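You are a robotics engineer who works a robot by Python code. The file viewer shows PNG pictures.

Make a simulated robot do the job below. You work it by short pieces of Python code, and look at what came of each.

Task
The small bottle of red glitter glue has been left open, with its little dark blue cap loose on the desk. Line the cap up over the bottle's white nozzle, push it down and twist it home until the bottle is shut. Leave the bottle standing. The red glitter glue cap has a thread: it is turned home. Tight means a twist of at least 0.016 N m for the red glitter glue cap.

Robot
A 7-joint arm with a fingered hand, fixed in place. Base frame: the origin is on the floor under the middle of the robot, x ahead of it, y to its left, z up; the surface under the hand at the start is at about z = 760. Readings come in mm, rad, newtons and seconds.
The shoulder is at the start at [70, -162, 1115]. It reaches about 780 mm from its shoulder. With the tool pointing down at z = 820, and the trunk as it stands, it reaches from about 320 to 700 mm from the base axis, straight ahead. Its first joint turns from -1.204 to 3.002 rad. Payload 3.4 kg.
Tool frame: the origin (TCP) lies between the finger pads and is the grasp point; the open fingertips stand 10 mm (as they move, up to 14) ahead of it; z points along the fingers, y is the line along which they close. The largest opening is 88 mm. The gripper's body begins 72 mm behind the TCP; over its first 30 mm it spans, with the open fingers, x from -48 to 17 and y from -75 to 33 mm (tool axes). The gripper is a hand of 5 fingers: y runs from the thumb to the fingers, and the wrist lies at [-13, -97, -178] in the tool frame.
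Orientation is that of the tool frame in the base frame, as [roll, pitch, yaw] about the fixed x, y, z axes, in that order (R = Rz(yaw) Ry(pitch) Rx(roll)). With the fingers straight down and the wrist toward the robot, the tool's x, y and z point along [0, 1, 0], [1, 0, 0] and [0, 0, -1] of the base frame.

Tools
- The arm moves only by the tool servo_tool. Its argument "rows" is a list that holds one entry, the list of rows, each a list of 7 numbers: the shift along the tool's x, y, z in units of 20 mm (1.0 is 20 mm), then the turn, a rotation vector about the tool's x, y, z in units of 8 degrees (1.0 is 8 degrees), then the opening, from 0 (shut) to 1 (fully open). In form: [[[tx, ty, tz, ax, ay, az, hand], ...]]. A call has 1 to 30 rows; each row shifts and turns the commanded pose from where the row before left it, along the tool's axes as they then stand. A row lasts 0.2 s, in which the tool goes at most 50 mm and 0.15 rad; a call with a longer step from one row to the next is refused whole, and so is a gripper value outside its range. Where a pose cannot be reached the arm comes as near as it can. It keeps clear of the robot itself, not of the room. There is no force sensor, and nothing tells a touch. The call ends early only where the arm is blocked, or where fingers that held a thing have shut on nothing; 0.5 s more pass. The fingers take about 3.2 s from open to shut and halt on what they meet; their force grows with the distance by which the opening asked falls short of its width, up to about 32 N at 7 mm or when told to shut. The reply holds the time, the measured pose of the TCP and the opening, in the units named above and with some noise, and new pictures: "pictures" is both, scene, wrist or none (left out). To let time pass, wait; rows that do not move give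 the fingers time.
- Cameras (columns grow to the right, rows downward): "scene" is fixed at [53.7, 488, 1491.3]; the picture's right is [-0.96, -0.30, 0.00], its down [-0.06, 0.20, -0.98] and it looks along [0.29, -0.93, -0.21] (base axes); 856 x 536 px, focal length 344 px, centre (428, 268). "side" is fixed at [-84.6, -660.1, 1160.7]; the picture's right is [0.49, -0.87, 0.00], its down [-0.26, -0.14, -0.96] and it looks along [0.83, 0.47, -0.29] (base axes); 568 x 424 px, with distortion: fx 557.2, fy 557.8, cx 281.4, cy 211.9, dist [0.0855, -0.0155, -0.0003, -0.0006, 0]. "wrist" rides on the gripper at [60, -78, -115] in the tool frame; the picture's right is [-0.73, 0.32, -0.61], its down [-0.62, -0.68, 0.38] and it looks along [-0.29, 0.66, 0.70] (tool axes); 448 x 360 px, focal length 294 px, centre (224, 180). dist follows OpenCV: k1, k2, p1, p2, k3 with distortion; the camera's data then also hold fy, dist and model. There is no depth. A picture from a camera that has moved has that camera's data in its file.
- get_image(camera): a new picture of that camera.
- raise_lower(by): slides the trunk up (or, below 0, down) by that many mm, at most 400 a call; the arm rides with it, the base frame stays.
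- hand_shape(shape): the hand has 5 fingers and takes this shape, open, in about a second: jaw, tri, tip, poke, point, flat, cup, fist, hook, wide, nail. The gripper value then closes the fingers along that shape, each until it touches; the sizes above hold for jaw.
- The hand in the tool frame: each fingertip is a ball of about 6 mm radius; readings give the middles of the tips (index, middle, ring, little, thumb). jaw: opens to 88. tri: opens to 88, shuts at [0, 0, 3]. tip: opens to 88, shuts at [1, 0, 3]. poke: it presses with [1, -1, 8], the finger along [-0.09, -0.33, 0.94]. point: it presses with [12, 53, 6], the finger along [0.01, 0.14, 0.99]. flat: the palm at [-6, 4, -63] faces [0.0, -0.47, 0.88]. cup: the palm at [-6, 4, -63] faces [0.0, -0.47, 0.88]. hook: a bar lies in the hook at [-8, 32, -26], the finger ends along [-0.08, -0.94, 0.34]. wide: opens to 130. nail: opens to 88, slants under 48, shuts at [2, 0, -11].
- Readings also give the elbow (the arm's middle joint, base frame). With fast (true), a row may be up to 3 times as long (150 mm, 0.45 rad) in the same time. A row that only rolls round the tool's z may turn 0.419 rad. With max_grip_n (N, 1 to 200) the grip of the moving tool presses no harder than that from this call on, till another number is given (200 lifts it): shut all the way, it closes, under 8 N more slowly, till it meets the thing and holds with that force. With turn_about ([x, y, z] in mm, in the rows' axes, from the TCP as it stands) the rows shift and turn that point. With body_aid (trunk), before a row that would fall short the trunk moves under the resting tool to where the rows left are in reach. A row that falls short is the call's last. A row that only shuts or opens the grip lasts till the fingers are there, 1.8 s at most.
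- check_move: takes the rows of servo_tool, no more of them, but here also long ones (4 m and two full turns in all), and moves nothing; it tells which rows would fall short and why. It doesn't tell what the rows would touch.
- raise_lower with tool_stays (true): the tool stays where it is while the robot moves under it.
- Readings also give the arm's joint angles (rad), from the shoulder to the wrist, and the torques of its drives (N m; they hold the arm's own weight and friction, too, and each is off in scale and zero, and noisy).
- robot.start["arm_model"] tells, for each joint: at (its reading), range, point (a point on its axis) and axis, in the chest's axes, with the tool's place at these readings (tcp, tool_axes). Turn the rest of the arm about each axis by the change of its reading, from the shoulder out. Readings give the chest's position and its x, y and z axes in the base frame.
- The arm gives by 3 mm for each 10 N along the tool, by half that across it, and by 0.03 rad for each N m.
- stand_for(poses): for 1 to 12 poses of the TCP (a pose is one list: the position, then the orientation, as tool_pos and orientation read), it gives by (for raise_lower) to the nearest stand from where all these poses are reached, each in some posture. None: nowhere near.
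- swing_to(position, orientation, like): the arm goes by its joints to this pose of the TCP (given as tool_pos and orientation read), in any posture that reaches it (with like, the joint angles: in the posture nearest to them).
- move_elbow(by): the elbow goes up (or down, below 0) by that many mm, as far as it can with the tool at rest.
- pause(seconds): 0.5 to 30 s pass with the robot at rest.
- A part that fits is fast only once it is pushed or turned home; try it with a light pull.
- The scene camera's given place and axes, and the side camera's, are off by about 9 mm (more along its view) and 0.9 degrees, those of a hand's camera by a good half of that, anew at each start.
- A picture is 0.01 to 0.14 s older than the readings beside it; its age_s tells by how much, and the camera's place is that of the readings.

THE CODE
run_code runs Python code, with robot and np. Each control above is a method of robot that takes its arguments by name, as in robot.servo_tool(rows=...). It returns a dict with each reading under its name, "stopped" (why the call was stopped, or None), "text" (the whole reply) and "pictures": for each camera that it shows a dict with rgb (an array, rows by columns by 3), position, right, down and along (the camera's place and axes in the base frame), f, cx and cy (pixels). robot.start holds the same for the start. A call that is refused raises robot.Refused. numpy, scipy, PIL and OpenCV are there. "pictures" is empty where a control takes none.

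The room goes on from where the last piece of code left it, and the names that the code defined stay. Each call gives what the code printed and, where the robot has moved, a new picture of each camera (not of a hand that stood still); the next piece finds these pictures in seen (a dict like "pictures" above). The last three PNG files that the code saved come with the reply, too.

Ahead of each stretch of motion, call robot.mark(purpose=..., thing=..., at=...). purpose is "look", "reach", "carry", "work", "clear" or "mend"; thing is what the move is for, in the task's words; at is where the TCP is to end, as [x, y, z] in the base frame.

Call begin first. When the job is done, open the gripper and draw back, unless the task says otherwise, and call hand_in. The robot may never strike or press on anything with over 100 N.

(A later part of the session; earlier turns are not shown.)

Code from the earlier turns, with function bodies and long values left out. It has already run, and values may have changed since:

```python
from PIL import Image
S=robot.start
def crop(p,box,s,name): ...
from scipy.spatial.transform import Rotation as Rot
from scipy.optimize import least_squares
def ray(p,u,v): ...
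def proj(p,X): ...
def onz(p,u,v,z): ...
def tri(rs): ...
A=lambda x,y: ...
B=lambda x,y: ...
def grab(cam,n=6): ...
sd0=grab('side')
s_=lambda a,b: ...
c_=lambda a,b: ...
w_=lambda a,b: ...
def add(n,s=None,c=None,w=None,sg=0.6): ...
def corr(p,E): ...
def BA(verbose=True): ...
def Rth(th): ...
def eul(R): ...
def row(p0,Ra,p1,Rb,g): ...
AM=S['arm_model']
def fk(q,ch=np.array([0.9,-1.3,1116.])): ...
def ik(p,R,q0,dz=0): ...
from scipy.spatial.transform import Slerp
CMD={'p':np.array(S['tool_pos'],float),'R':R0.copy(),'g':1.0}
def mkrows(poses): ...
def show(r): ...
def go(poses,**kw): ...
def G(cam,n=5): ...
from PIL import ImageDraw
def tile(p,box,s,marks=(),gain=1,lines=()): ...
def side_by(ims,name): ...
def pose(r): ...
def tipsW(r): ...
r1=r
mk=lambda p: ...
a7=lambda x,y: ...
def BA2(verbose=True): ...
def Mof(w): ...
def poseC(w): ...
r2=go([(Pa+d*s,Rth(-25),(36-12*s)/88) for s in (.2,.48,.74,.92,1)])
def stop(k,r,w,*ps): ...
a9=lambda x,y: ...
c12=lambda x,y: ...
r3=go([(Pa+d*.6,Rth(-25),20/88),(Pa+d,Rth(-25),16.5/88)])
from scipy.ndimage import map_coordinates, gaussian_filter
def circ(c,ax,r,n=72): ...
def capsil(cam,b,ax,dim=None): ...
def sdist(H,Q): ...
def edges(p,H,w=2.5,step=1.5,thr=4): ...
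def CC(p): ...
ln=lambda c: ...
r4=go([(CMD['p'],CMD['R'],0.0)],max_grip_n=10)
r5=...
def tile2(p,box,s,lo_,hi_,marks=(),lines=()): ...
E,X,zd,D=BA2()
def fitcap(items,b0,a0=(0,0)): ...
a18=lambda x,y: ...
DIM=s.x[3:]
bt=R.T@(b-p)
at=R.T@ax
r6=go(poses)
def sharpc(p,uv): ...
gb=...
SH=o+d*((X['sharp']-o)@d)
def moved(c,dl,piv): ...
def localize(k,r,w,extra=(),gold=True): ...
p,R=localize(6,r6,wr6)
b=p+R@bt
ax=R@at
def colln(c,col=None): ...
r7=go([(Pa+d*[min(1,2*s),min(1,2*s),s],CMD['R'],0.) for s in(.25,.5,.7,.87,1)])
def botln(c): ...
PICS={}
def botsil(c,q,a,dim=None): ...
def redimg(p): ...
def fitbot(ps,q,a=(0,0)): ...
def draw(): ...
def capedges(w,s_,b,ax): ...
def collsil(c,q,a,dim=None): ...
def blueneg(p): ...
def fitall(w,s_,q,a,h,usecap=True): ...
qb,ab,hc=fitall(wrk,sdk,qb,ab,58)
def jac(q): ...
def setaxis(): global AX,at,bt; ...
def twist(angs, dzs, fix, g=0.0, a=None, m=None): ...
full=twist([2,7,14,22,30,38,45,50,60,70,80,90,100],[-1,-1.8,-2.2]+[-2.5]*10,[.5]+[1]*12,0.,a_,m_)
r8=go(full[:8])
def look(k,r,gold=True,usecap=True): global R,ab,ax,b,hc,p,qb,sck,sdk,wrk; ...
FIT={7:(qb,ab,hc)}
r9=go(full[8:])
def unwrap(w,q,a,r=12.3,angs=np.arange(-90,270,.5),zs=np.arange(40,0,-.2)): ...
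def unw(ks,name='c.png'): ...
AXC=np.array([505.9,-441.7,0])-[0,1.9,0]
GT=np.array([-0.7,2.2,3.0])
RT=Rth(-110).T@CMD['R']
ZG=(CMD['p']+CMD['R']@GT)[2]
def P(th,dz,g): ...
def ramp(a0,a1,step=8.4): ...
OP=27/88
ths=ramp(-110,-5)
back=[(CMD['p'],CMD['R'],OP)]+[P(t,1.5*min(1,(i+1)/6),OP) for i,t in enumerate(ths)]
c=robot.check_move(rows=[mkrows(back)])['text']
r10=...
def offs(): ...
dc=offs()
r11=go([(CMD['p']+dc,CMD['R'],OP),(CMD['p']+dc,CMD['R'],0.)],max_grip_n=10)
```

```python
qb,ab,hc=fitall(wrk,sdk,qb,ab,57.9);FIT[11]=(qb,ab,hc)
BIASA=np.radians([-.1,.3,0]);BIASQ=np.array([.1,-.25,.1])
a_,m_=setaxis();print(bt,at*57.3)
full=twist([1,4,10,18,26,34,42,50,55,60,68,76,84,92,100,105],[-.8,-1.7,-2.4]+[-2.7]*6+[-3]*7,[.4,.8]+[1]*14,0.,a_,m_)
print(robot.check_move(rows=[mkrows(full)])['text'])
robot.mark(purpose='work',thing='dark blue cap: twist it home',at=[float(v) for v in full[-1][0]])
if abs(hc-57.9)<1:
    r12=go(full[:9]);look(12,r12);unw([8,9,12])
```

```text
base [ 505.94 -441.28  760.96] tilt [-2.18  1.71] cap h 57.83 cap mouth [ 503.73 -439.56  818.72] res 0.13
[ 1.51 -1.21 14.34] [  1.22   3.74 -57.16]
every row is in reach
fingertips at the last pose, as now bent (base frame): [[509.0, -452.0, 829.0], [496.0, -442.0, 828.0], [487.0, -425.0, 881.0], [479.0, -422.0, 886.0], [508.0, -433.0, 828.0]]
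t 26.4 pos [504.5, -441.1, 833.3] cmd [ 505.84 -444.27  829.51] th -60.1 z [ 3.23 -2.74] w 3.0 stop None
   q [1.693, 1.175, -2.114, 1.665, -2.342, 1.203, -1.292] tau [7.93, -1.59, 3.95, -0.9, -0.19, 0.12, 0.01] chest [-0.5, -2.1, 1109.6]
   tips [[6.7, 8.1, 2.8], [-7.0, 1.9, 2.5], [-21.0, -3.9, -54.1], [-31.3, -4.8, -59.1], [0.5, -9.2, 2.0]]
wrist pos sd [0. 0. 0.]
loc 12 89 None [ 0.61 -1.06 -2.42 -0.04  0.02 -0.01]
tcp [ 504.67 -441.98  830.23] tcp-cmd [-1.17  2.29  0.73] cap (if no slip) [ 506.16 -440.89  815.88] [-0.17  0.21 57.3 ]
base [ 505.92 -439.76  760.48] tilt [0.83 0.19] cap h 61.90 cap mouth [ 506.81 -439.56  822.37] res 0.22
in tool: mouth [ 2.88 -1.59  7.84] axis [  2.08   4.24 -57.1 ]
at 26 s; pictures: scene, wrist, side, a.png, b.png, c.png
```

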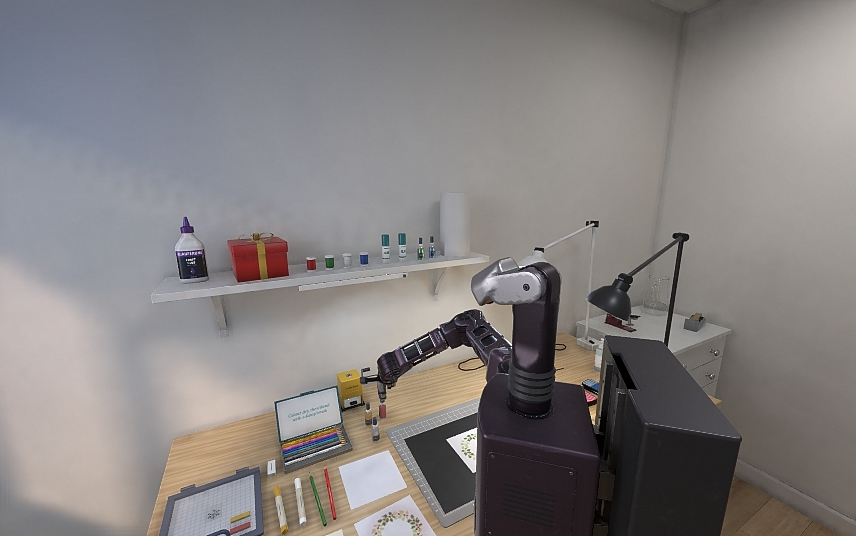

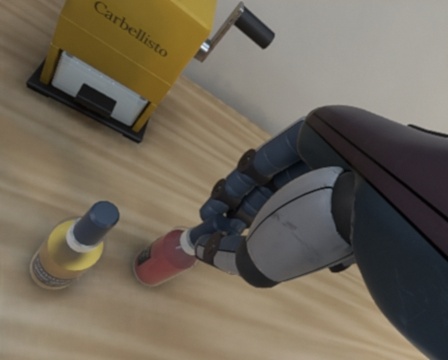

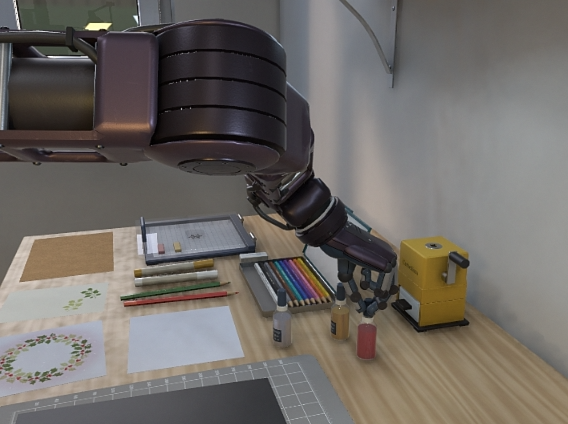

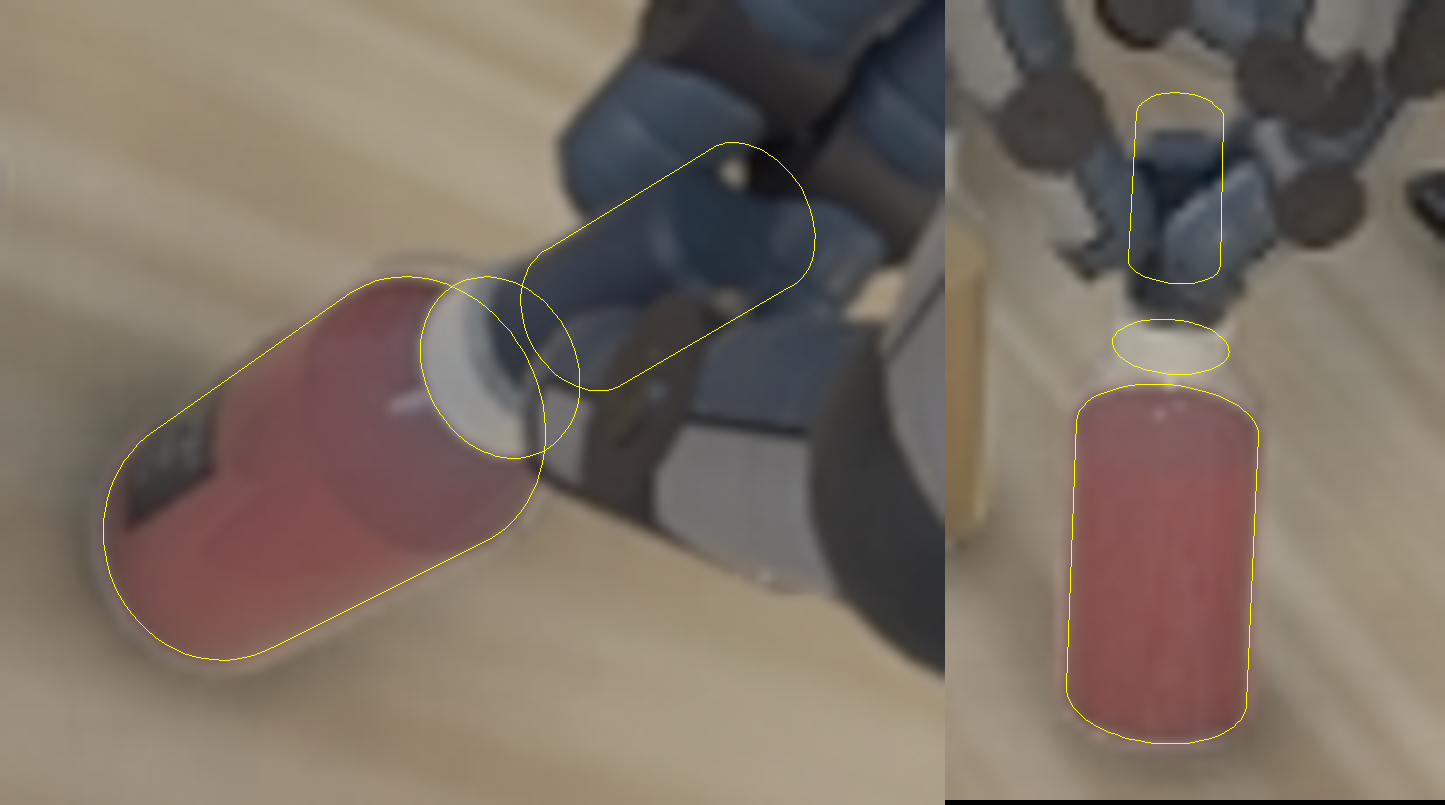

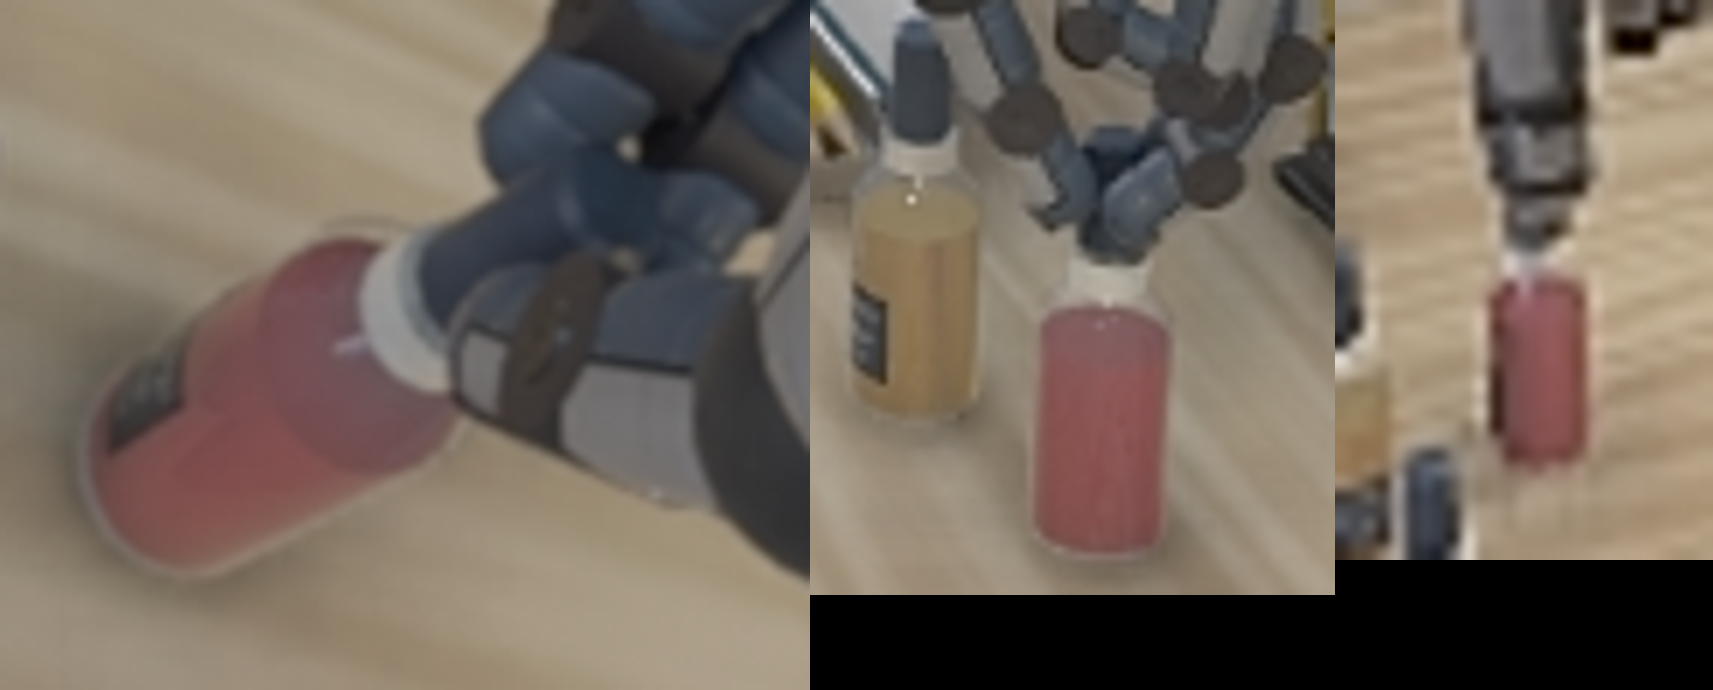

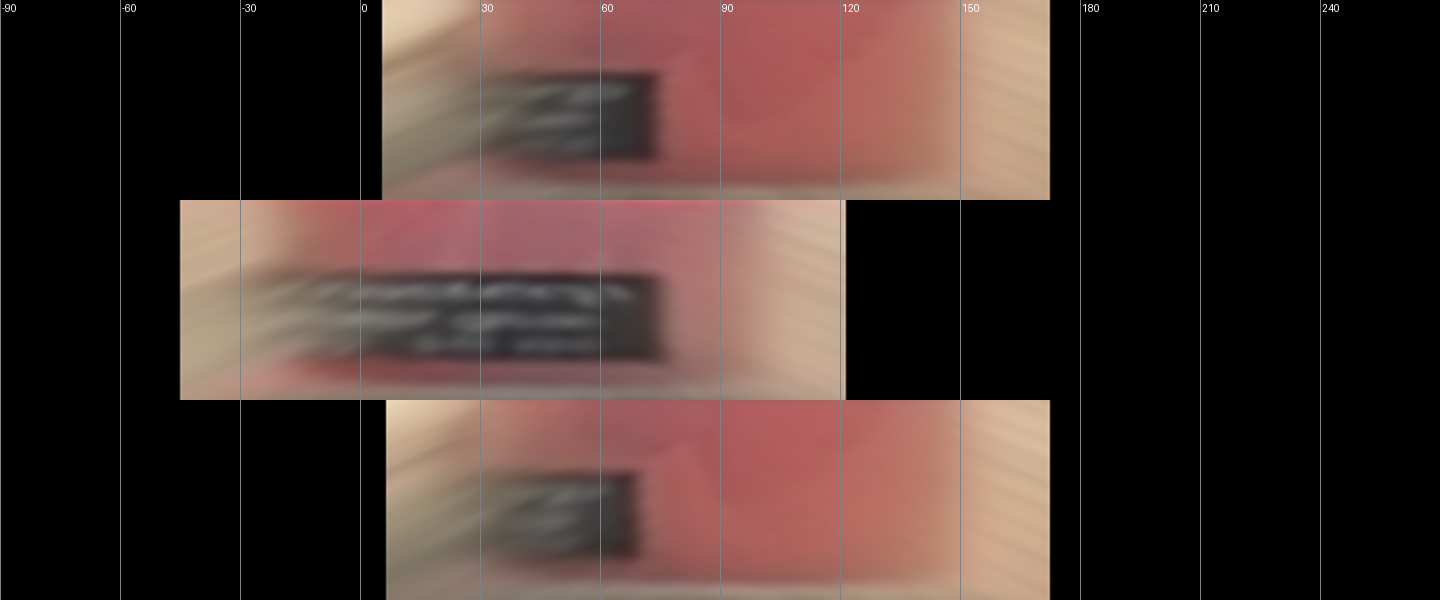

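```python
def localize(k,r,w,extra=(),gold=True):
    stop(k,r,w);D.pop(k,None);c0=CC(w);piv=poseC(w)[0];pp=np.array([.5,.5,.5,.002,.002,.002]);x=np.zeros(8)
    d0=np.r_[(np.array(r['tool_pos'])+[-.55,1.05,.2]-piv)/2+[0,0,-.3],0,0,0]
    for wd in(4,2):
        c=moved(c0,d0+x[:6]*pp,piv);eg=edges(w,capsil(c,gb,[0,0,1]),w=wd,thr=8) if gold else [];su=sharpc(w,proj(c,SH))
        if len(eg):eg=eg[(eg[:,0]>2)&(eg[:,1]>2)&(eg[:,1]<358)]
        def f(x):
            c=moved(c0,d0+x[:6]*pp,piv);o=[x[:6],x[6:]*.01]
            if len(eg):o.append(sdist(capsil(c,gb-[0,0,x[7]/2],[0,0,1],DIM+[x[6],x[6],x[7]]),eg)/2)
            if su is not None:o.append((proj(c,SH)-su)/.4)
            return np.concatenate(o)
        x=least_squares(f,x,loss='soft_l1').x
    D[k]=d0+x[:6]*pp;p,R=poseC(w);print('loc',k,len(eg),su,x[:3]*.5,x[6:])
    return p+D[k][:3],Rot.from_rotvec(D[k][3:]).as_matrix()@R
RS={7:r7,8:r8,9:r9,10:r10,11:r11,12:r12};ims=[]
for k,r_ in RS.items():
    p,R=localize(k,r_,PICS[k][1]);qb,ab,hc=fitall(PICS[k][1],PICS[k][0],FIT[k][0],FIT[k][1],57.7,False);FIT[k]=(qb,ab,hc)
    b=qb+ab*hc;print('   tcp',p,'mouth in tool',R.T@(b-p),R.T@ab*57.3)
    if k in(8,11,12):ims.append(tile(PICS[k][0],(345,285,390,330),13,[proj(CC(sd0),p+R@t) for t in r_['fingertips']],1.6))
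side_by(ims,'a.png')
side_by([tile(PICS[k][1],(175,195,255,275),10,(),1.6) for k in(11,12)],'b.png')
```

```text
loc 7 76 [306.46  86.63] [ 0.02  0.22 -0.24] [ 0.1  -0.38]
base [ 506.14 -442.18  760.78] tilt [1.28 1.3 ] cap h 57.70 cap mouth [ 507.43 -440.86  818.45] res 0.19
   tcp [ 505.04 -438.91  836.18] mouth in tool [-1.06  1.21 17.92] [  0.07   5.78 -57.01]
loc 8 89 None [-0.35  0.7  -0.33] [0.12 0.01]
base [ 505.35 -442.11  760.48] tilt [0.48 0.45] cap h 57.70 cap mouth [ 505.84 -441.66  818.17] res 0.19
   tcp [ 505.14 -437.96  834.59] mouth in tool [-1.26  1.75 16.7 ] [  0.65   6.08 -56.97]
loc 9 98 None [-0.11 -0.76  0.12] [ 0.18 -0.22]
base [ 505.48 -441.77  760.41] tilt [ 0.47 -0.01] cap h 57.70 cap mouth [ 505.95 -441.78  818.11] res 0.2
   tcp [ 508.89 -438.88  833.96] mouth in tool [-1.83  2.01 16.15] [  0.66   5.97 -56.98]
loc 10 75 None [0.46 0.86 0.34] [ 0.09 -0.19]
base [ 505.71 -442.09  760.43] tilt [-0.05  0.32] cap h 57.70 cap mouth [ 505.66 -441.77  818.13] res 0.13
   tcp [ 501.85 -440.2   833.67] mouth in tool [-1.21  2.31 15.86] [  0.24   5.84 -57.  ]
loc 11 76 None [0.13 0.75 0.07] [ 0.06 -0.25]
base [ 505.95 -441.25  760.97] tilt [-2.23  1.67] cap h 57.70 cap mouth [ 503.7  -439.57  818.6 ] res 0.13
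   tcp [ 503.36 -441.08  833.02] mouth in tool [ 1.53 -1.29 14.36] [  1.48   3.57 -57.17]
loc 12 88 None [ 0.11 -0.25  0.13] [0.16 0.4 ]
base [ 505.17 -439.67  760.78] tilt [ 1.02 -0.34] cap h 57.70 cap mouth [ 506.2  -440.02  818.47] res 0.2
   tcp [ 504.12 -440.73  832.9 ] mouth in tool [ 1.83 -0.6  14.47] [  2.02   4.77 -57.07]
at 26 s; pictures: a.png, b.png
```

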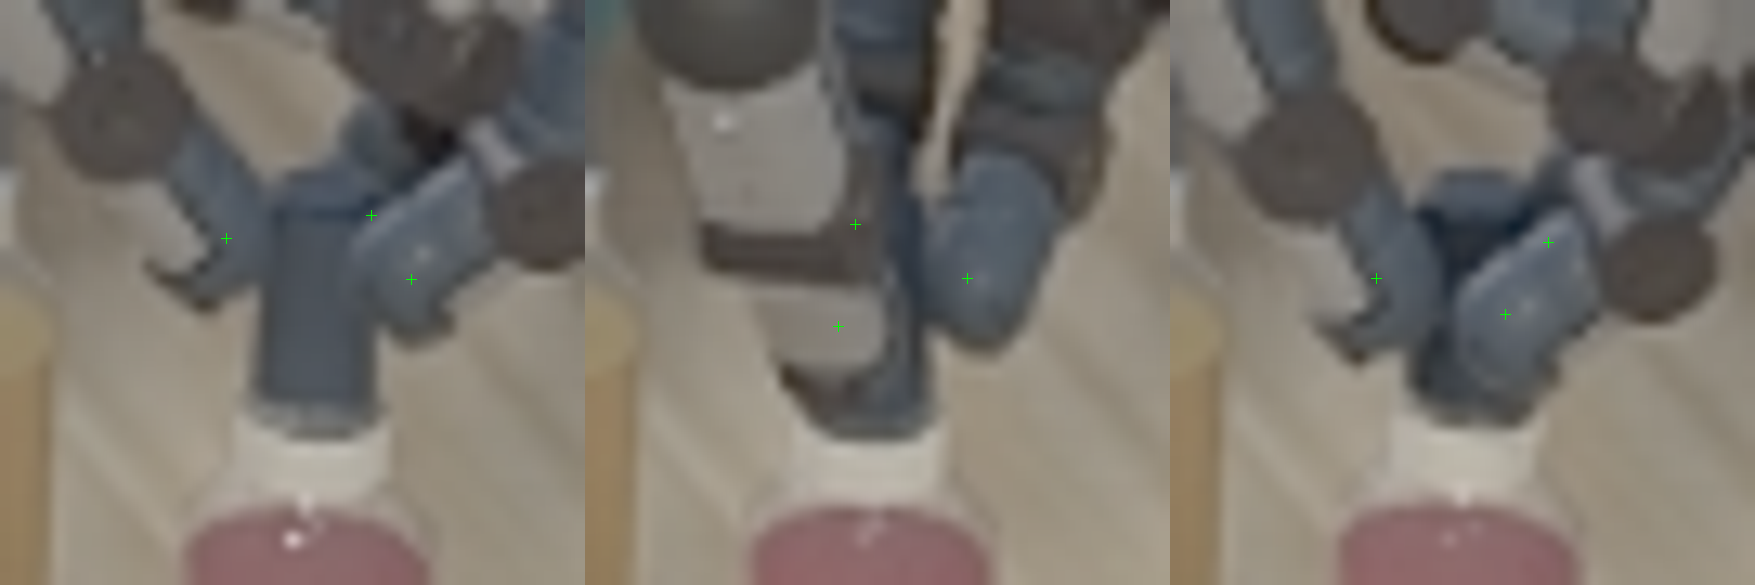

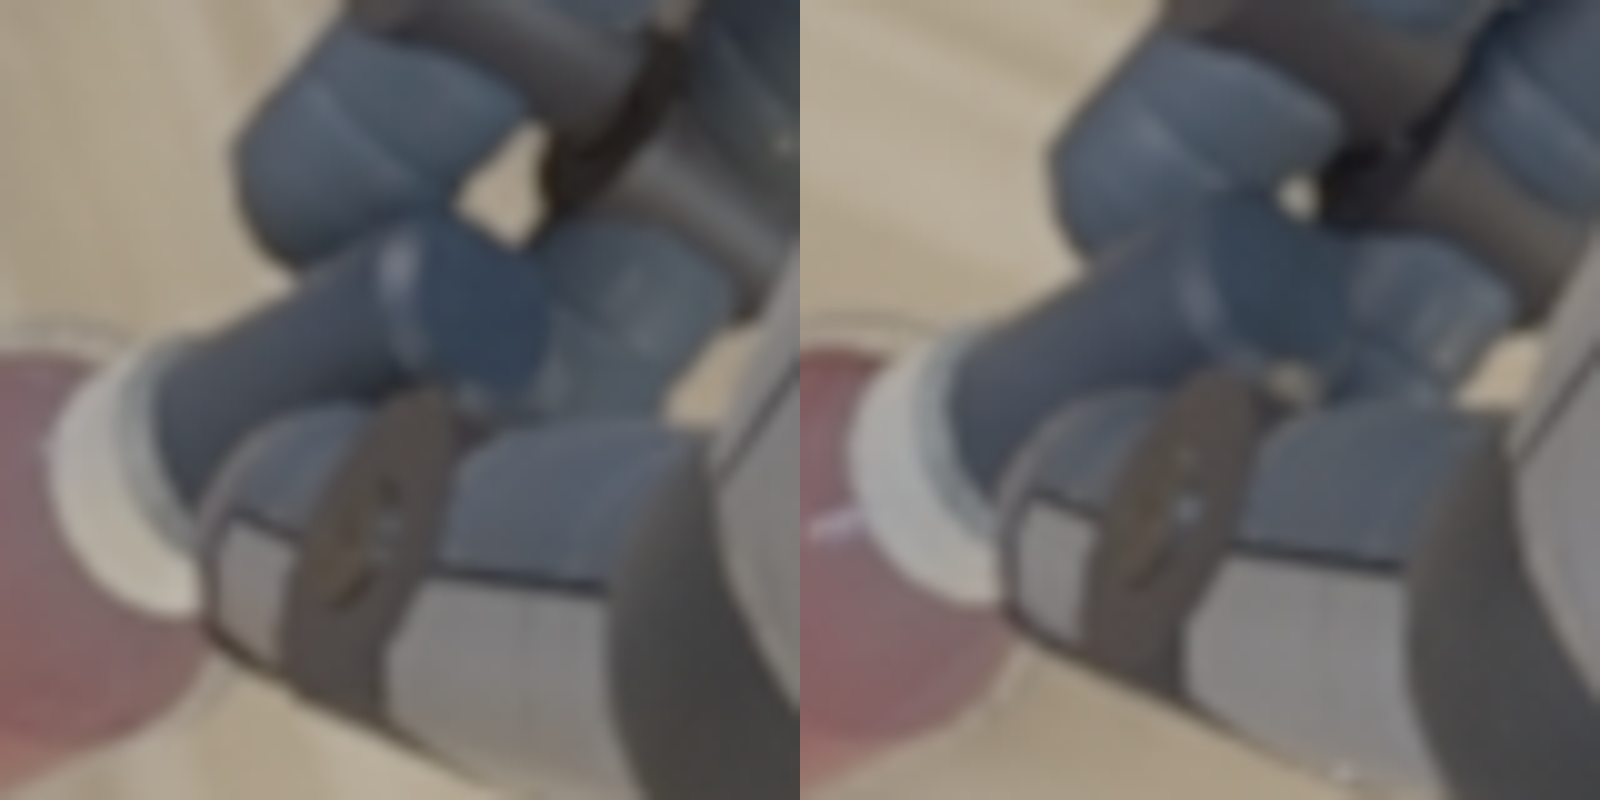

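```python
def frames(q):
    R=np.eye(3);t=np.zeros(3);out=[]
    for a,p_,ax_,qq in zip(AM['at'],AM['point'],AM['axis'],q):
        p_=np.array(p_);ax_=np.array(ax_)/np.linalg.norm(ax_);out.append((R@p_+t,R@ax_))
        r=Rot.from_rotvec(ax_*(qq-a)).as_matrix();t=t+R@(p_-r@p_);R=R@r
    return out,R@AM['tcp']+t
def regs(r_):
    F,T=frames(r_['joint angles']);cols=[]
    for Pm,n in[(F[3][0],3),(F[5][0],5),(F[6][0]*.5+T*.5,7),(T,7)]:
        cols.append([np.cross(a,(Pm-o)/1000)[2] if i<n else 0 for i,(o,a) in enumerate(F)])
    return np.array(cols).T
FREE=[S,r1,r2,r3,r4,r5,r6,r10,r11];Wt=1/np.array([.5,.7,.4,.4,.08,.08,.04])
def force(rs):
    Aa=np.vstack([np.c_[regs(r_)[:,:3],np.eye(7)]*Wt[:,None] for r_ in FREE]+[np.c_[np.zeros((7,3)),np.diag(Wt)]]);y=np.concatenate([np.array(r_['joint torques'])*Wt for r_ in FREE]+[np.zeros(7)])
    x=np.linalg.lstsq(Aa,y,rcond=None)[0]
    for r_ in rs:
        M=regs(r_);e=np.array(r_['joint torques'])-np.c_[M[:,:3],np.eye(7)]@x;j=M[:,3]
        print(r_['time'],'press N %.1f'%(-(e*Wt)@(j*Wt)/((j*Wt)@(j*Wt))),e,j)
force(FREE+[r7,r8,r9,r12])
```

```text
0.0 press N -0.1 [ 0.19  0.32  0.26 -0.06  0.04  0.02 -0.02] [ 0.46  0.02  0.33 -0.11 -0.08 -0.05  0.01]
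5.3 press N 0.1 [-0.12  0.64  0.26  0.36 -0.02  0.05  0.03] [ 0.38 -0.1   0.36 -0.03 -0.03 -0.08  0.01]
6.8 press N -0.4 [ 0.21 -0.53 -0.31 -0.15 -0.05 -0.07  0.03] [ 0.37 -0.02  0.33 -0.05 -0.03 -0.06  0.01]
7.8 press N 0.0 [-0.04 -0.26 -0.16 -0.17  0.03 -0.04  0.01] [ 0.38 -0.02  0.33 -0.05 -0.03 -0.06  0.01]
8.5 press N 1.2 [ 0.17  0.41 -0.57 -0.16  0.07  0.11 -0.05] [ 0.38 -0.02  0.33 -0.05 -0.03 -0.06  0.01]
11.0 press N -0.5 [ 0.28  0.48  0.15  0.19  0.   -0.07 -0.02] [ 0.44 -0.05  0.37 -0.03 -0.03 -0.08  0.01]
12.4 press N -0.3 [-0.25 -0.48 -0.07 -0.36 -0.06 -0.07  0.04] [ 0.43 -0.03  0.38 -0.02 -0.04 -0.08  0.01]
21.8 press N 0.3 [-0.26  0.3   0.16  0.33 -0.07  0.06  0.  ] [ 0.43 -0.08  0.37 -0.04 -0.02 -0.09  0.01]
23.9 press N -0.1 [-0.18 -0.64  0.13 -0.3   0.02 -0.01 -0.03] [ 0.43 -0.08  0.37 -0.04 -0.02 -0.1   0.01]
13.6 press N 1.4 [-0.82 -0.39 -0.47  0.01  0.1   0.06 -0.04] [ 0.44 -0.02  0.38 -0.02 -0.04 -0.08  0.01]
15.5 press N 4.4 [-1.67 -0.53 -1.14  0.21  0.52 -0.13  0.01] [ 0.44  0.01  0.3  -0.04 -0.11  0.02  0.01]
17.0 press N 5.3 [-2.52 -0.07 -0.17  0.46  0.51 -0.37 -0.02] [ 0.44 -0.06  0.07 -0.16 -0.08  0.08  0.01]
26.4 press N 2.6 [-1.28 -0.64 -0.67 -0.18  0.28  0.04 -0.01] [ 0.44 -0.03  0.29 -0.06 -0.1   0.02  0.01]
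at 26 s; pictures: none, as the robot has not moved
```

```python
BIASA=np.radians([.3,.1,0]);BIASQ=np.array([-.2,-.1,.1])
a_,m_=setaxis();print(bt,at*57.3)
full=twist([3,10,18,26,34,42,48,52],[-.7,-1.3,-1.7]+[-1.9]*5,[.5]+[1]*7,0.,a_,m_)
c=robot.check_move(rows=[mkrows(full)])['text'];print(c)
def look(k,r,gold=True):
    global b,ax,p,R,sdk,wrk,sck,qb,ab,hc
    sdk,wrk,sck=G('side'),G('wrist',6),G('scene');PICS[k]=(sdk,wrk,sck);RS[k]=r
    p,R=localize(k,r,wrk,gold=gold);print('tcp',p,'tcp-cmd',p-CMD['p'])
    qb,ab,_=fitall(wrk,sdk,qb,np.array([.001,0,1]),57.3,False)
    qb,ab,_=fitall(wrk,sdk,qb,ab,57.3,False)
    cw=CC(wrk);e=edges(wrk,capsil(cw,qb+ab*57.3,ab),w=2,thr=6);c0=proj(cw,qb+ab*57.3);e=e[e[:,0]<c0[0]-3]
    hc=least_squares(lambda x:sdist(capsil(cw,qb+ab*x[0],ab),e),[57.3],loss='soft_l1',f_scale=.3).x[0] if len(e) else 57.3
    FIT[k]=(qb,ab,hc);b=qb+ab*hc;ax=ab
    print('cap h %.2f'%hc,len(e),'in tool: mouth',R.T@(b-p),'axis',R.T@ab*57.3);force([r])
    draw()
    side_by([tile(wrk,(120,190,255,305),6,(),1.3),tile(sdk,(325,280,400,365),7,(),1.4),tile(sck,(368,385,395,425),14,(),1.2)],'b.png')
if c.startswith('every row'):
    r13=go(full);look(13,r13);unw([9,12,13])
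```

```text
[ 1.83 -0.6  14.47] [  1.71   4.71 -57.08]
every row is in reach
fingertips at the last pose, as now bent (base frame): [[508.0, -451.0, 827.0], [497.0, -441.0, 826.0], [486.0, -425.0, 883.0], [478.0, -420.0, 887.0], [508.0, -433.0, 827.0]]
t 28.4 pos [504.5, -439.3, 831.6] cmd [ 505.17 -441.73  827.59] th -112.6 z [-0.09 -5.32] w 3.9 stop None
   q [1.787, 0.728, -2.491, 1.21, -1.66, 1.431, -0.696] tau [10.48, -1.46, 2.33, -1.54, 0.01, -0.05, -0.08] chest [0.7, -2.6, 1113.4]
   tips [[6.7, 8.4, 4.5], [-8.0, 2.8, 2.5], [-21.0, -3.9, -54.1], [-31.3, -4.8, -59.1], [0.0, -9.1, 2.5]]
wrist pos sd [0. 0. 0.]
loc 13 98 None [ 0.37 -1.14 -0.09] [ 0.2  -0.04]
tcp [ 503.97 -438.2   830.93] tcp-cmd [-1.19  3.53  3.34]
base [ 504.9  -439.23  760.46] tilt [ 0.29 -0.33] cap h 57.30 cap mouth [ 505.2  -439.56  817.76] res 0.28
base [ 504.9  -439.23  760.46] tilt [ 0.29 -0.33] cap h 57.30 cap mouth [ 505.2  -439.56  817.76] res 0.27
cap h 57.03 15 in tool: mouth [ 1.19 -0.34 13.5 ] axis [  2.35   4.98 -57.03]
28.4 press N 5.0 [-2.05 -0.09 -0.39  0.71  0.4  -0.38 -0.1 ] [ 0.44 -0.06  0.09 -0.15 -0.08  0.08  0.01]
at 28 s; pictures: scene, wrist, side, a.png, b.png, c.png
```

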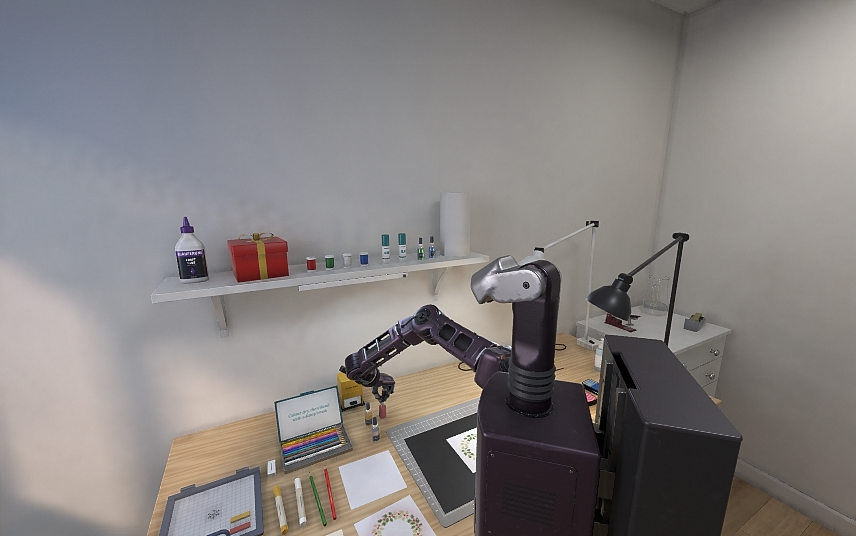

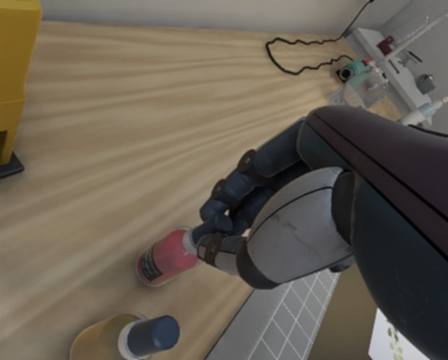

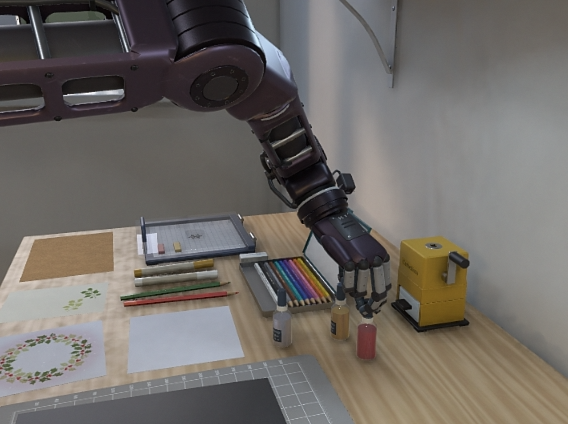

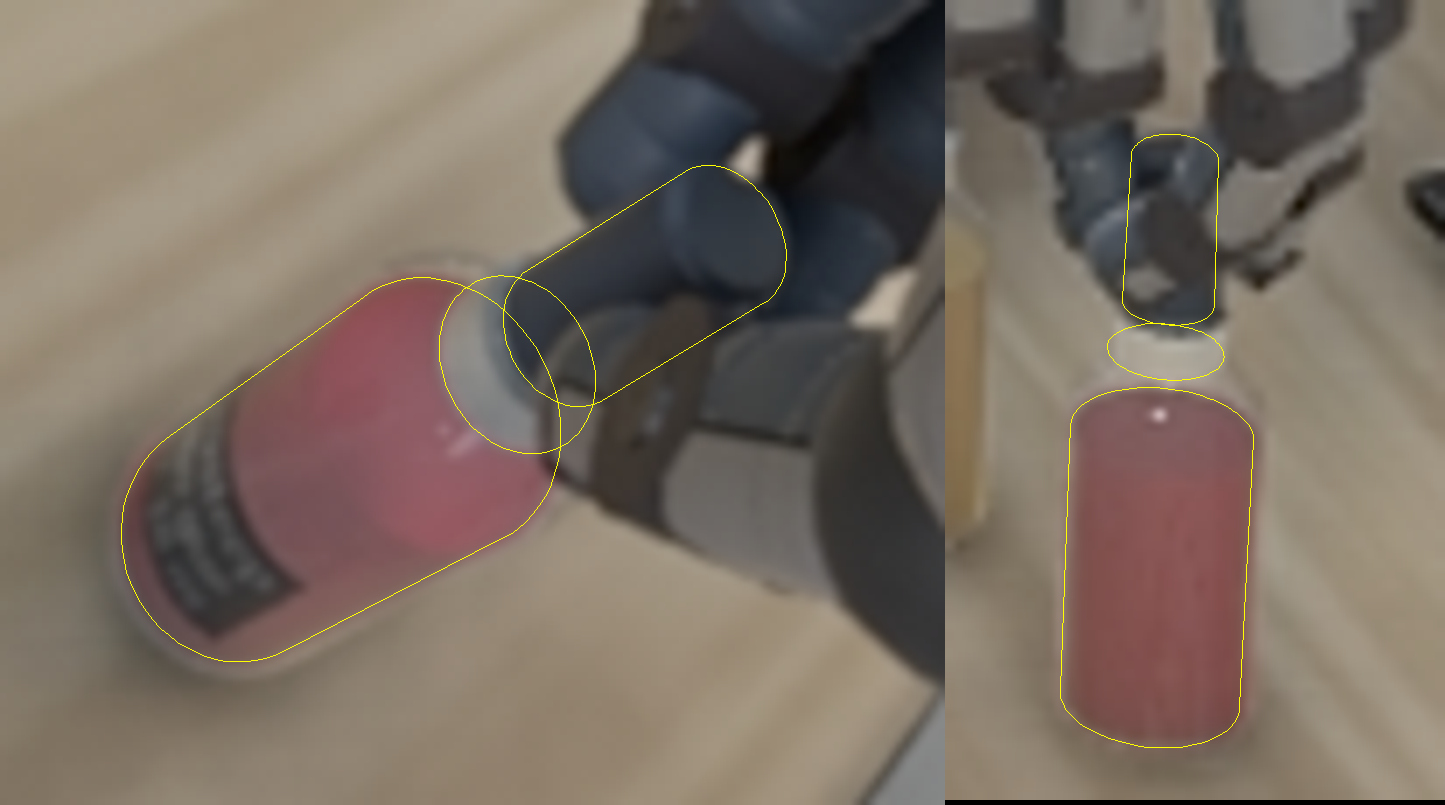

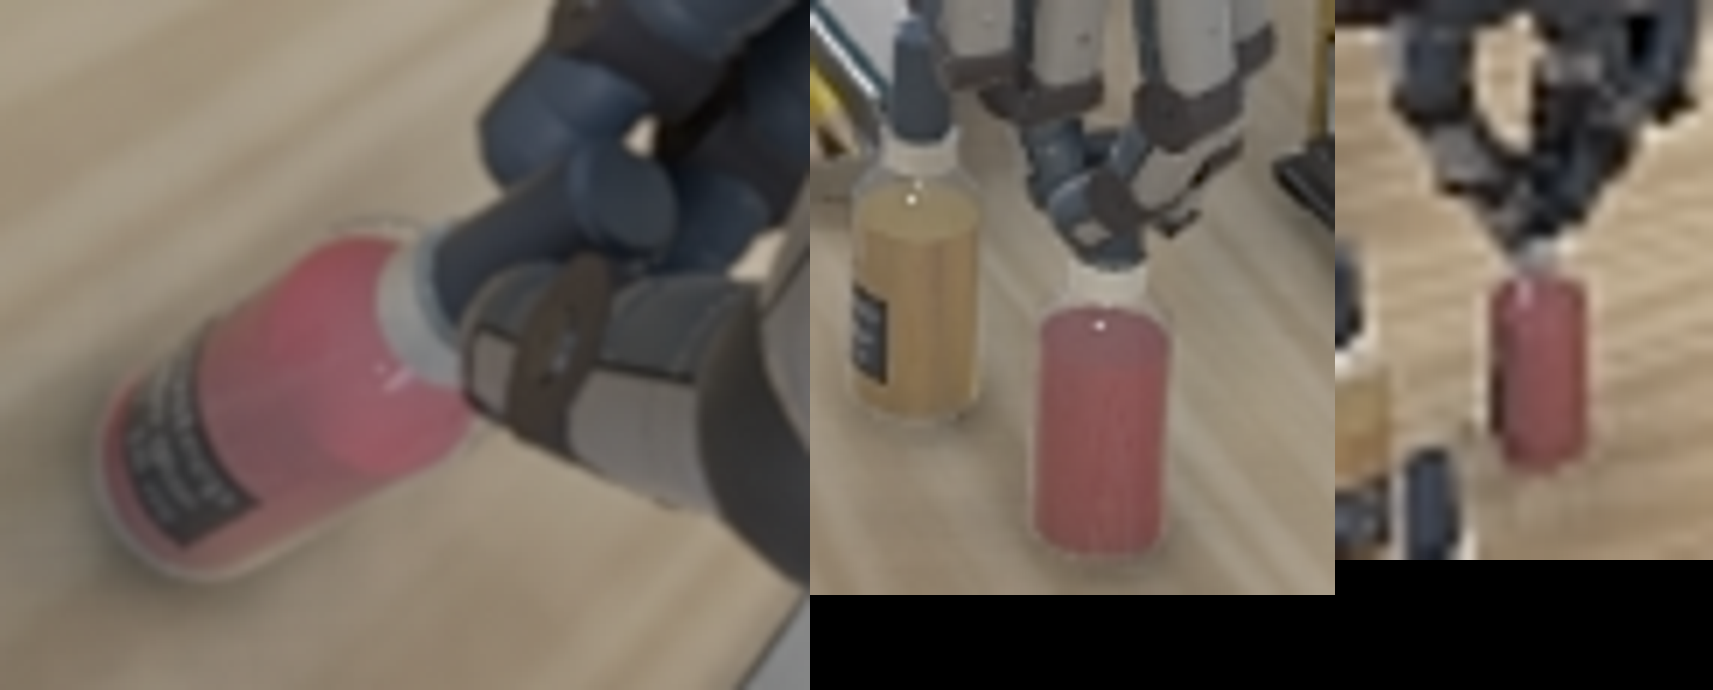

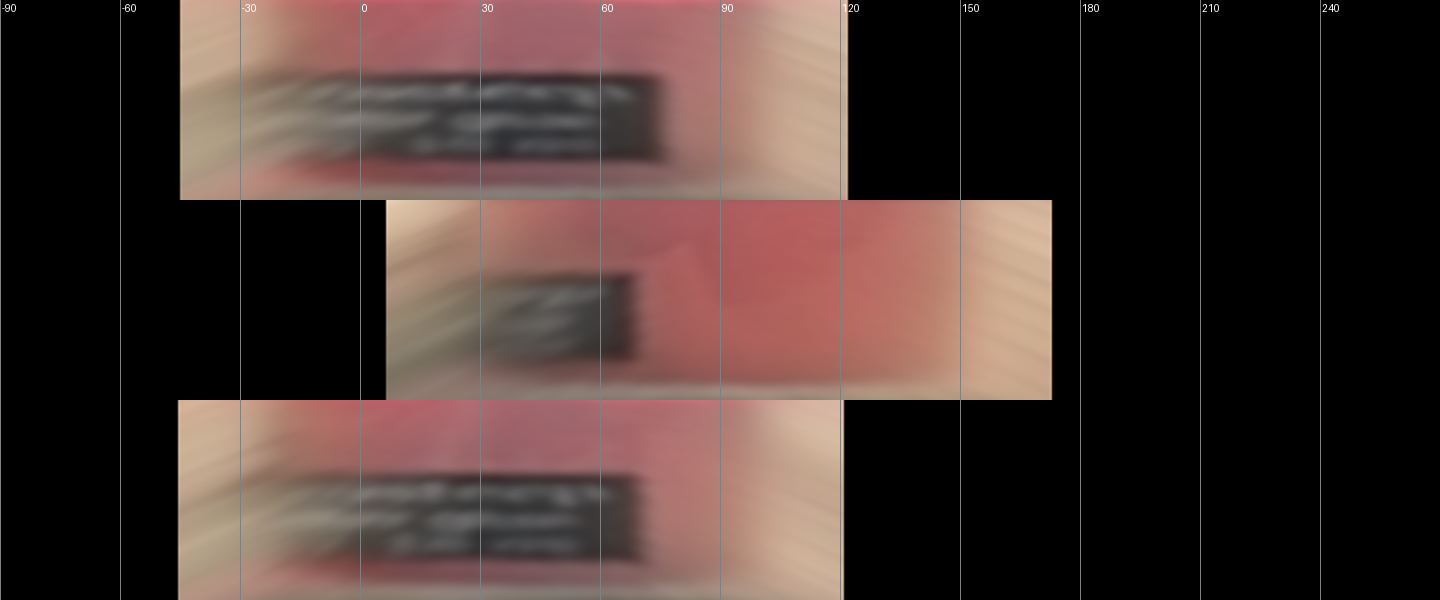

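```python
def thof(R):return np.degrees(np.arctan2(R[1,1],R[0,1]))
GT=np.array([0.4,0.7,3.0]);OP=25/88
def windback(th1=-5,unload=2.0,ztcp=832.3):
    global RT,AXC,ZG
    th0=thof(CMD['R']);RT0=Rth(th0).T@CMD['R']
    RT1=Rot.from_rotvec(np.cross([np.radians(1),np.radians(5.2),-1],[0,0,-1])).as_matrix();sl=Slerp([0,1],Rot.from_matrix([RT0,RT1]))
    g0=CMD['p']+[0,0,unload]+CMD['R']@GT
    g1=np.r_[(qb+ab*25)[:2]-[-1.5,2.3],ztcp-3]
    poses=[(CMD['p']+[0,0,unload],CMD['R'],0.),(CMD['p']+[0,0,unload],CMD['R'],OP)]
    for t in ramp(th0,th1):
        s=(t-th0)/(th1-th0);Rb=Rth(t)@sl(min(1,s)).as_matrix();poses.append((g0+(g1-g0)*s-Rb@GT,Rb,OP))
    return poses
back=windback()
c=robot.check_move(rows=[mkrows(back)])['text'];print(c, back[-1][1].T@[0,0,57.3])
if c.startswith('every row'):
    robot.mark(purpose='reach',thing='dark blue cap: new grip for the next twist',at=[float(v) for v in back[-1][0]])
    r14=go(back);look(14,r14);dc=offs();fitall(wrk,sdk,qb,ab,hc)
```

```text
every row is in reach
fingertips at the last pose, as now bent (base frame): [[514.0, -435.0, 831.0], [507.0, -450.0, 831.0], [494.0, -462.0, 888.0], [492.0, -472.0, 892.0], [496.0, -441.0, 831.0]] [  1.     5.19 -57.06]
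t 32.9 pos [504.8, -441.6, 834.5] cmd [ 505.53 -442.04  832.22] th -4.9 z [5.36 0.52] w 26.1 stop None
   q [1.822, 1.379, -2.255, 1.59, -1.932, 0.443, -2.564] tau [8.07, -2.5, 4.93, -0.76, -0.04, -0.53, 0.01] chest [1.4, -3.2, 1109.8]
   tips [[6.9, 18.6, 4.3], [-8.2, 18.8, 2.4], [-20.9, -6.7, -45.9], [-30.0, -7.1, -52.0], [0.1, -18.7, 1.6]]
wrist pos sd [0. 0. 0.]
loc 14 74 None [ 0.02  0.9  -0.04] [0.11 0.42]
tcp [ 503.85 -440.    834.45] tcp-cmd [-1.68  2.04  2.24]
base [ 505.48 -439.67  760.37] tilt [ 0.03 -0.06] cap h 57.30 cap mouth [ 505.51 -439.73  817.67] res 0.13
base [ 505.48 -439.66  760.37] tilt [ 0.02 -0.07] cap h 57.30 cap mouth [ 505.5  -439.74  817.67] res 0.11
cap h 57.27 15 in tool: mouth [ 0.09  0.06 16.9 ] axis [  0.98   5.36 -57.04]
32.9 press N -0.7 [ 0.73  0.07 -0.03 -0.05  0.07 -0.09 -0.01] [ 0.43 -0.07  0.38 -0.03 -0.01 -0.1   0.01]
grip pt in tool [0.33 1.36 3.  ] shift [ 0.65 -0.13  0.  ]
base [ 505.47 -439.66  760.38] tilt [ 0.05 -0.04] cap h 57.36 cap mouth [ 505.52 -439.7   817.73] res 0.11
at 33 s; pictures: scene, wrist, side, a.png, b.png
```

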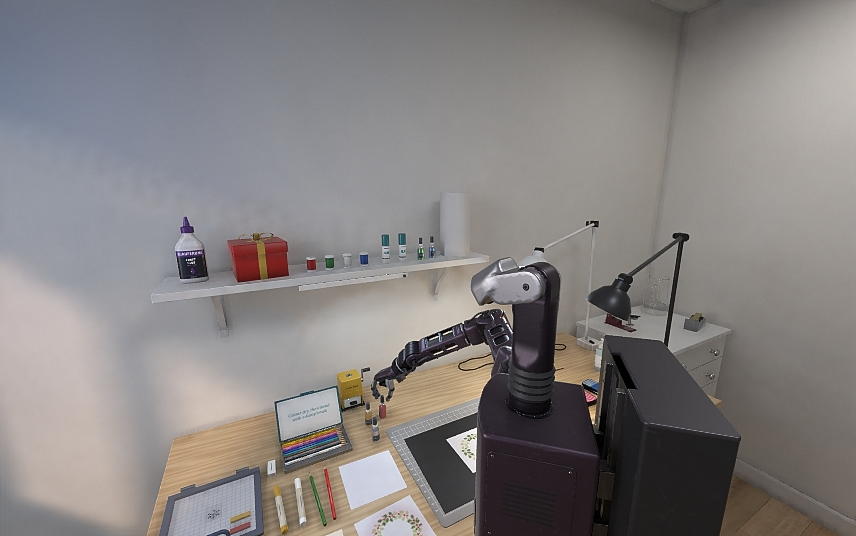

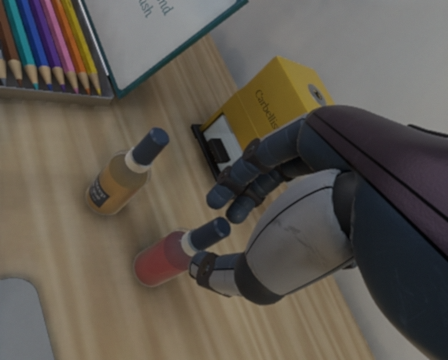

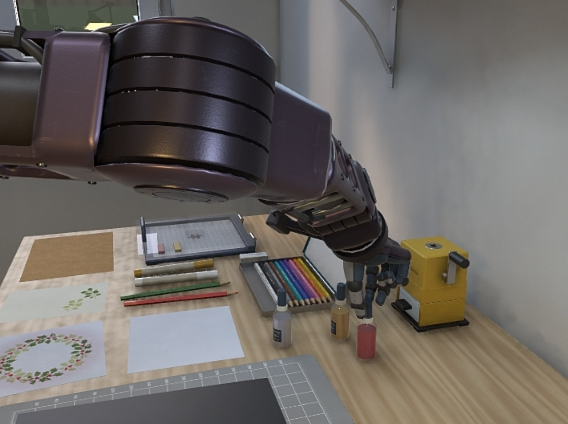

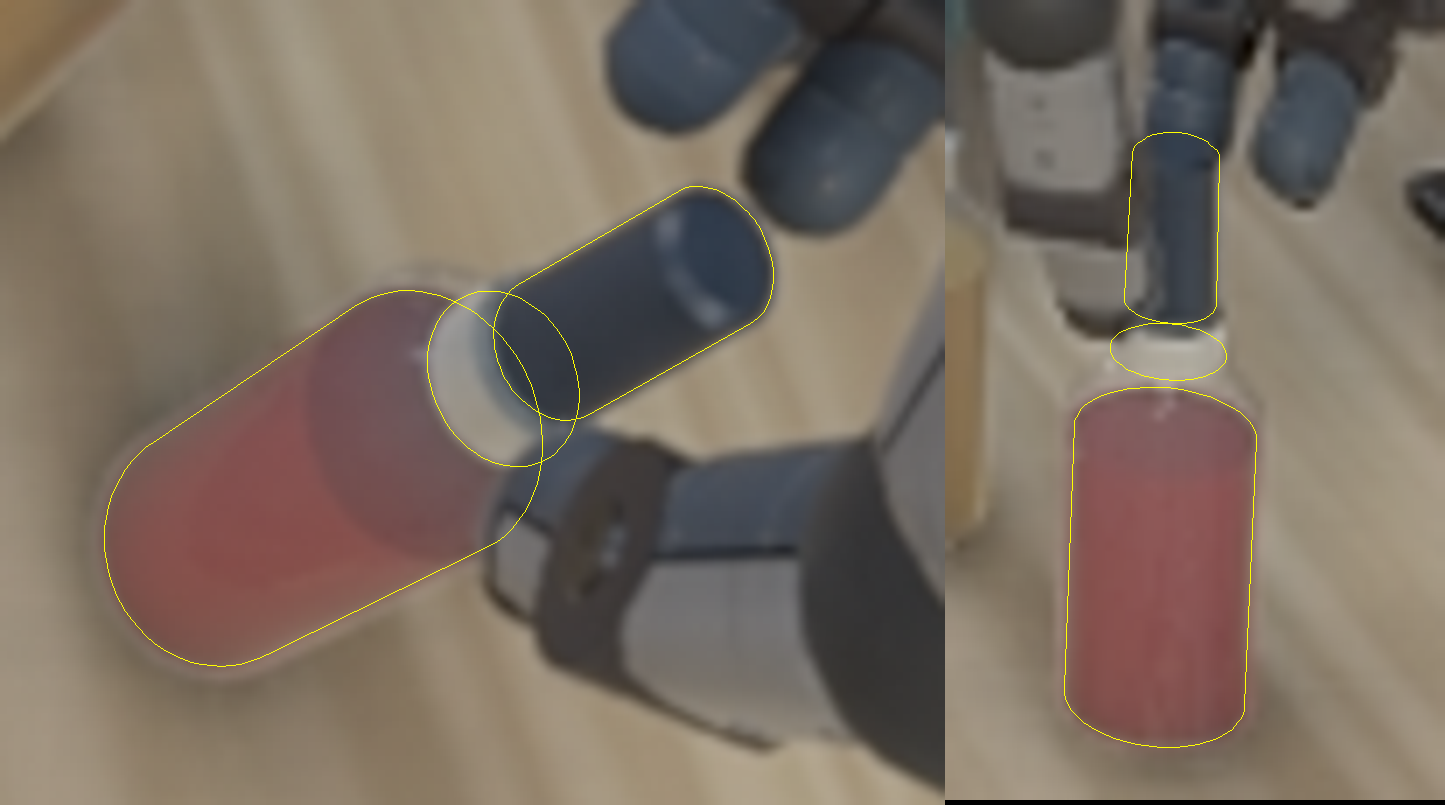

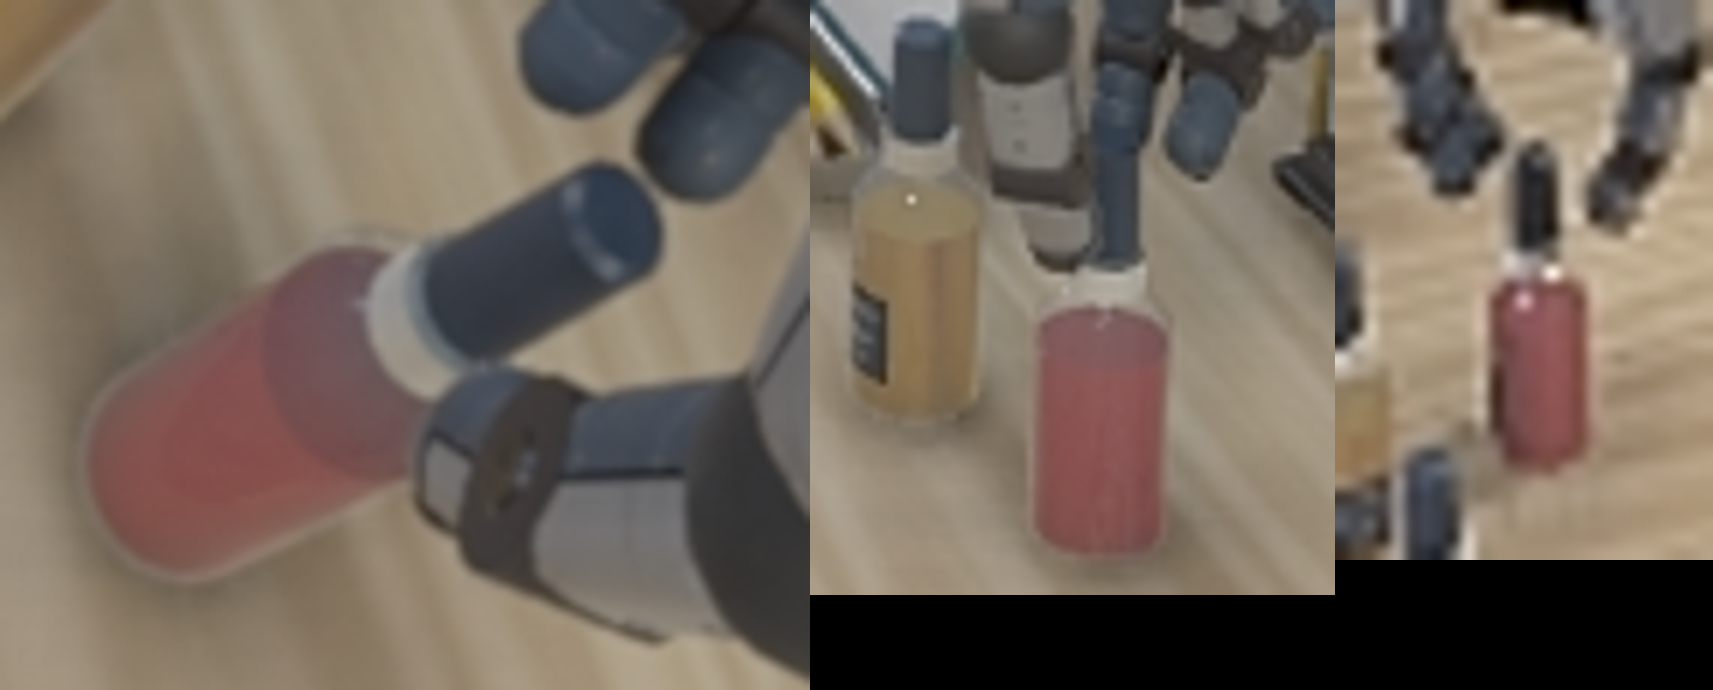

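```python
FREE.append(r14)
r15=go([(CMD['p'],CMD['R'],0.)],max_grip_n=10);look(15,r15)
```

```text
t 34.9 pos [504.6, -441.8, 834.3] cmd [ 505.53 -442.04  832.22] th -4.9 z [5.36 0.52] w 3.6 stop None
   q [1.822, 1.381, -2.255, 1.592, -1.932, 0.443, -2.562] tau [7.69, -2.57, 5.06, -0.67, -0.06, -0.51, 0.02] chest [1.4, -3.2, 1109.8]
   tips [[8.4, 4.7, 3.2], [-7.4, 4.5, 3.2], [-20.5, -5.8, -51.4], [-29.3, -7.1, -55.8], [-0.5, -10.7, 1.7]]
wrist pos sd [0. 0. 0.]
loc 15 75 None [-0.08  0.62 -0.13] [ 0.1  -0.07]
tcp [ 503.6  -440.42  834.2 ] tcp-cmd [-1.93  1.62  1.98]
base [ 505.08 -440.69  760.82] tilt [-1.52  0.21] cap h 57.30 cap mouth [ 503.56 -440.48  818.1 ] res 0.18
base [ 505.07 -440.69  760.83] tilt [-1.52  0.22] cap h 57.30 cap mouth [ 503.56 -440.47  818.11] res 0.19
cap h 57.30 14 in tool: mouth [-0.35 -1.53 16.02] axis [  1.12   3.78 -57.16]
34.9 press N -0.4 [ 0.3  -0.01  0.09  0.03  0.04 -0.05  0.  ] [ 0.43 -0.07  0.38 -0.03 -0.01 -0.1   0.01]
at 35 s; pictures: scene, wrist, side, a.png, b.png
```

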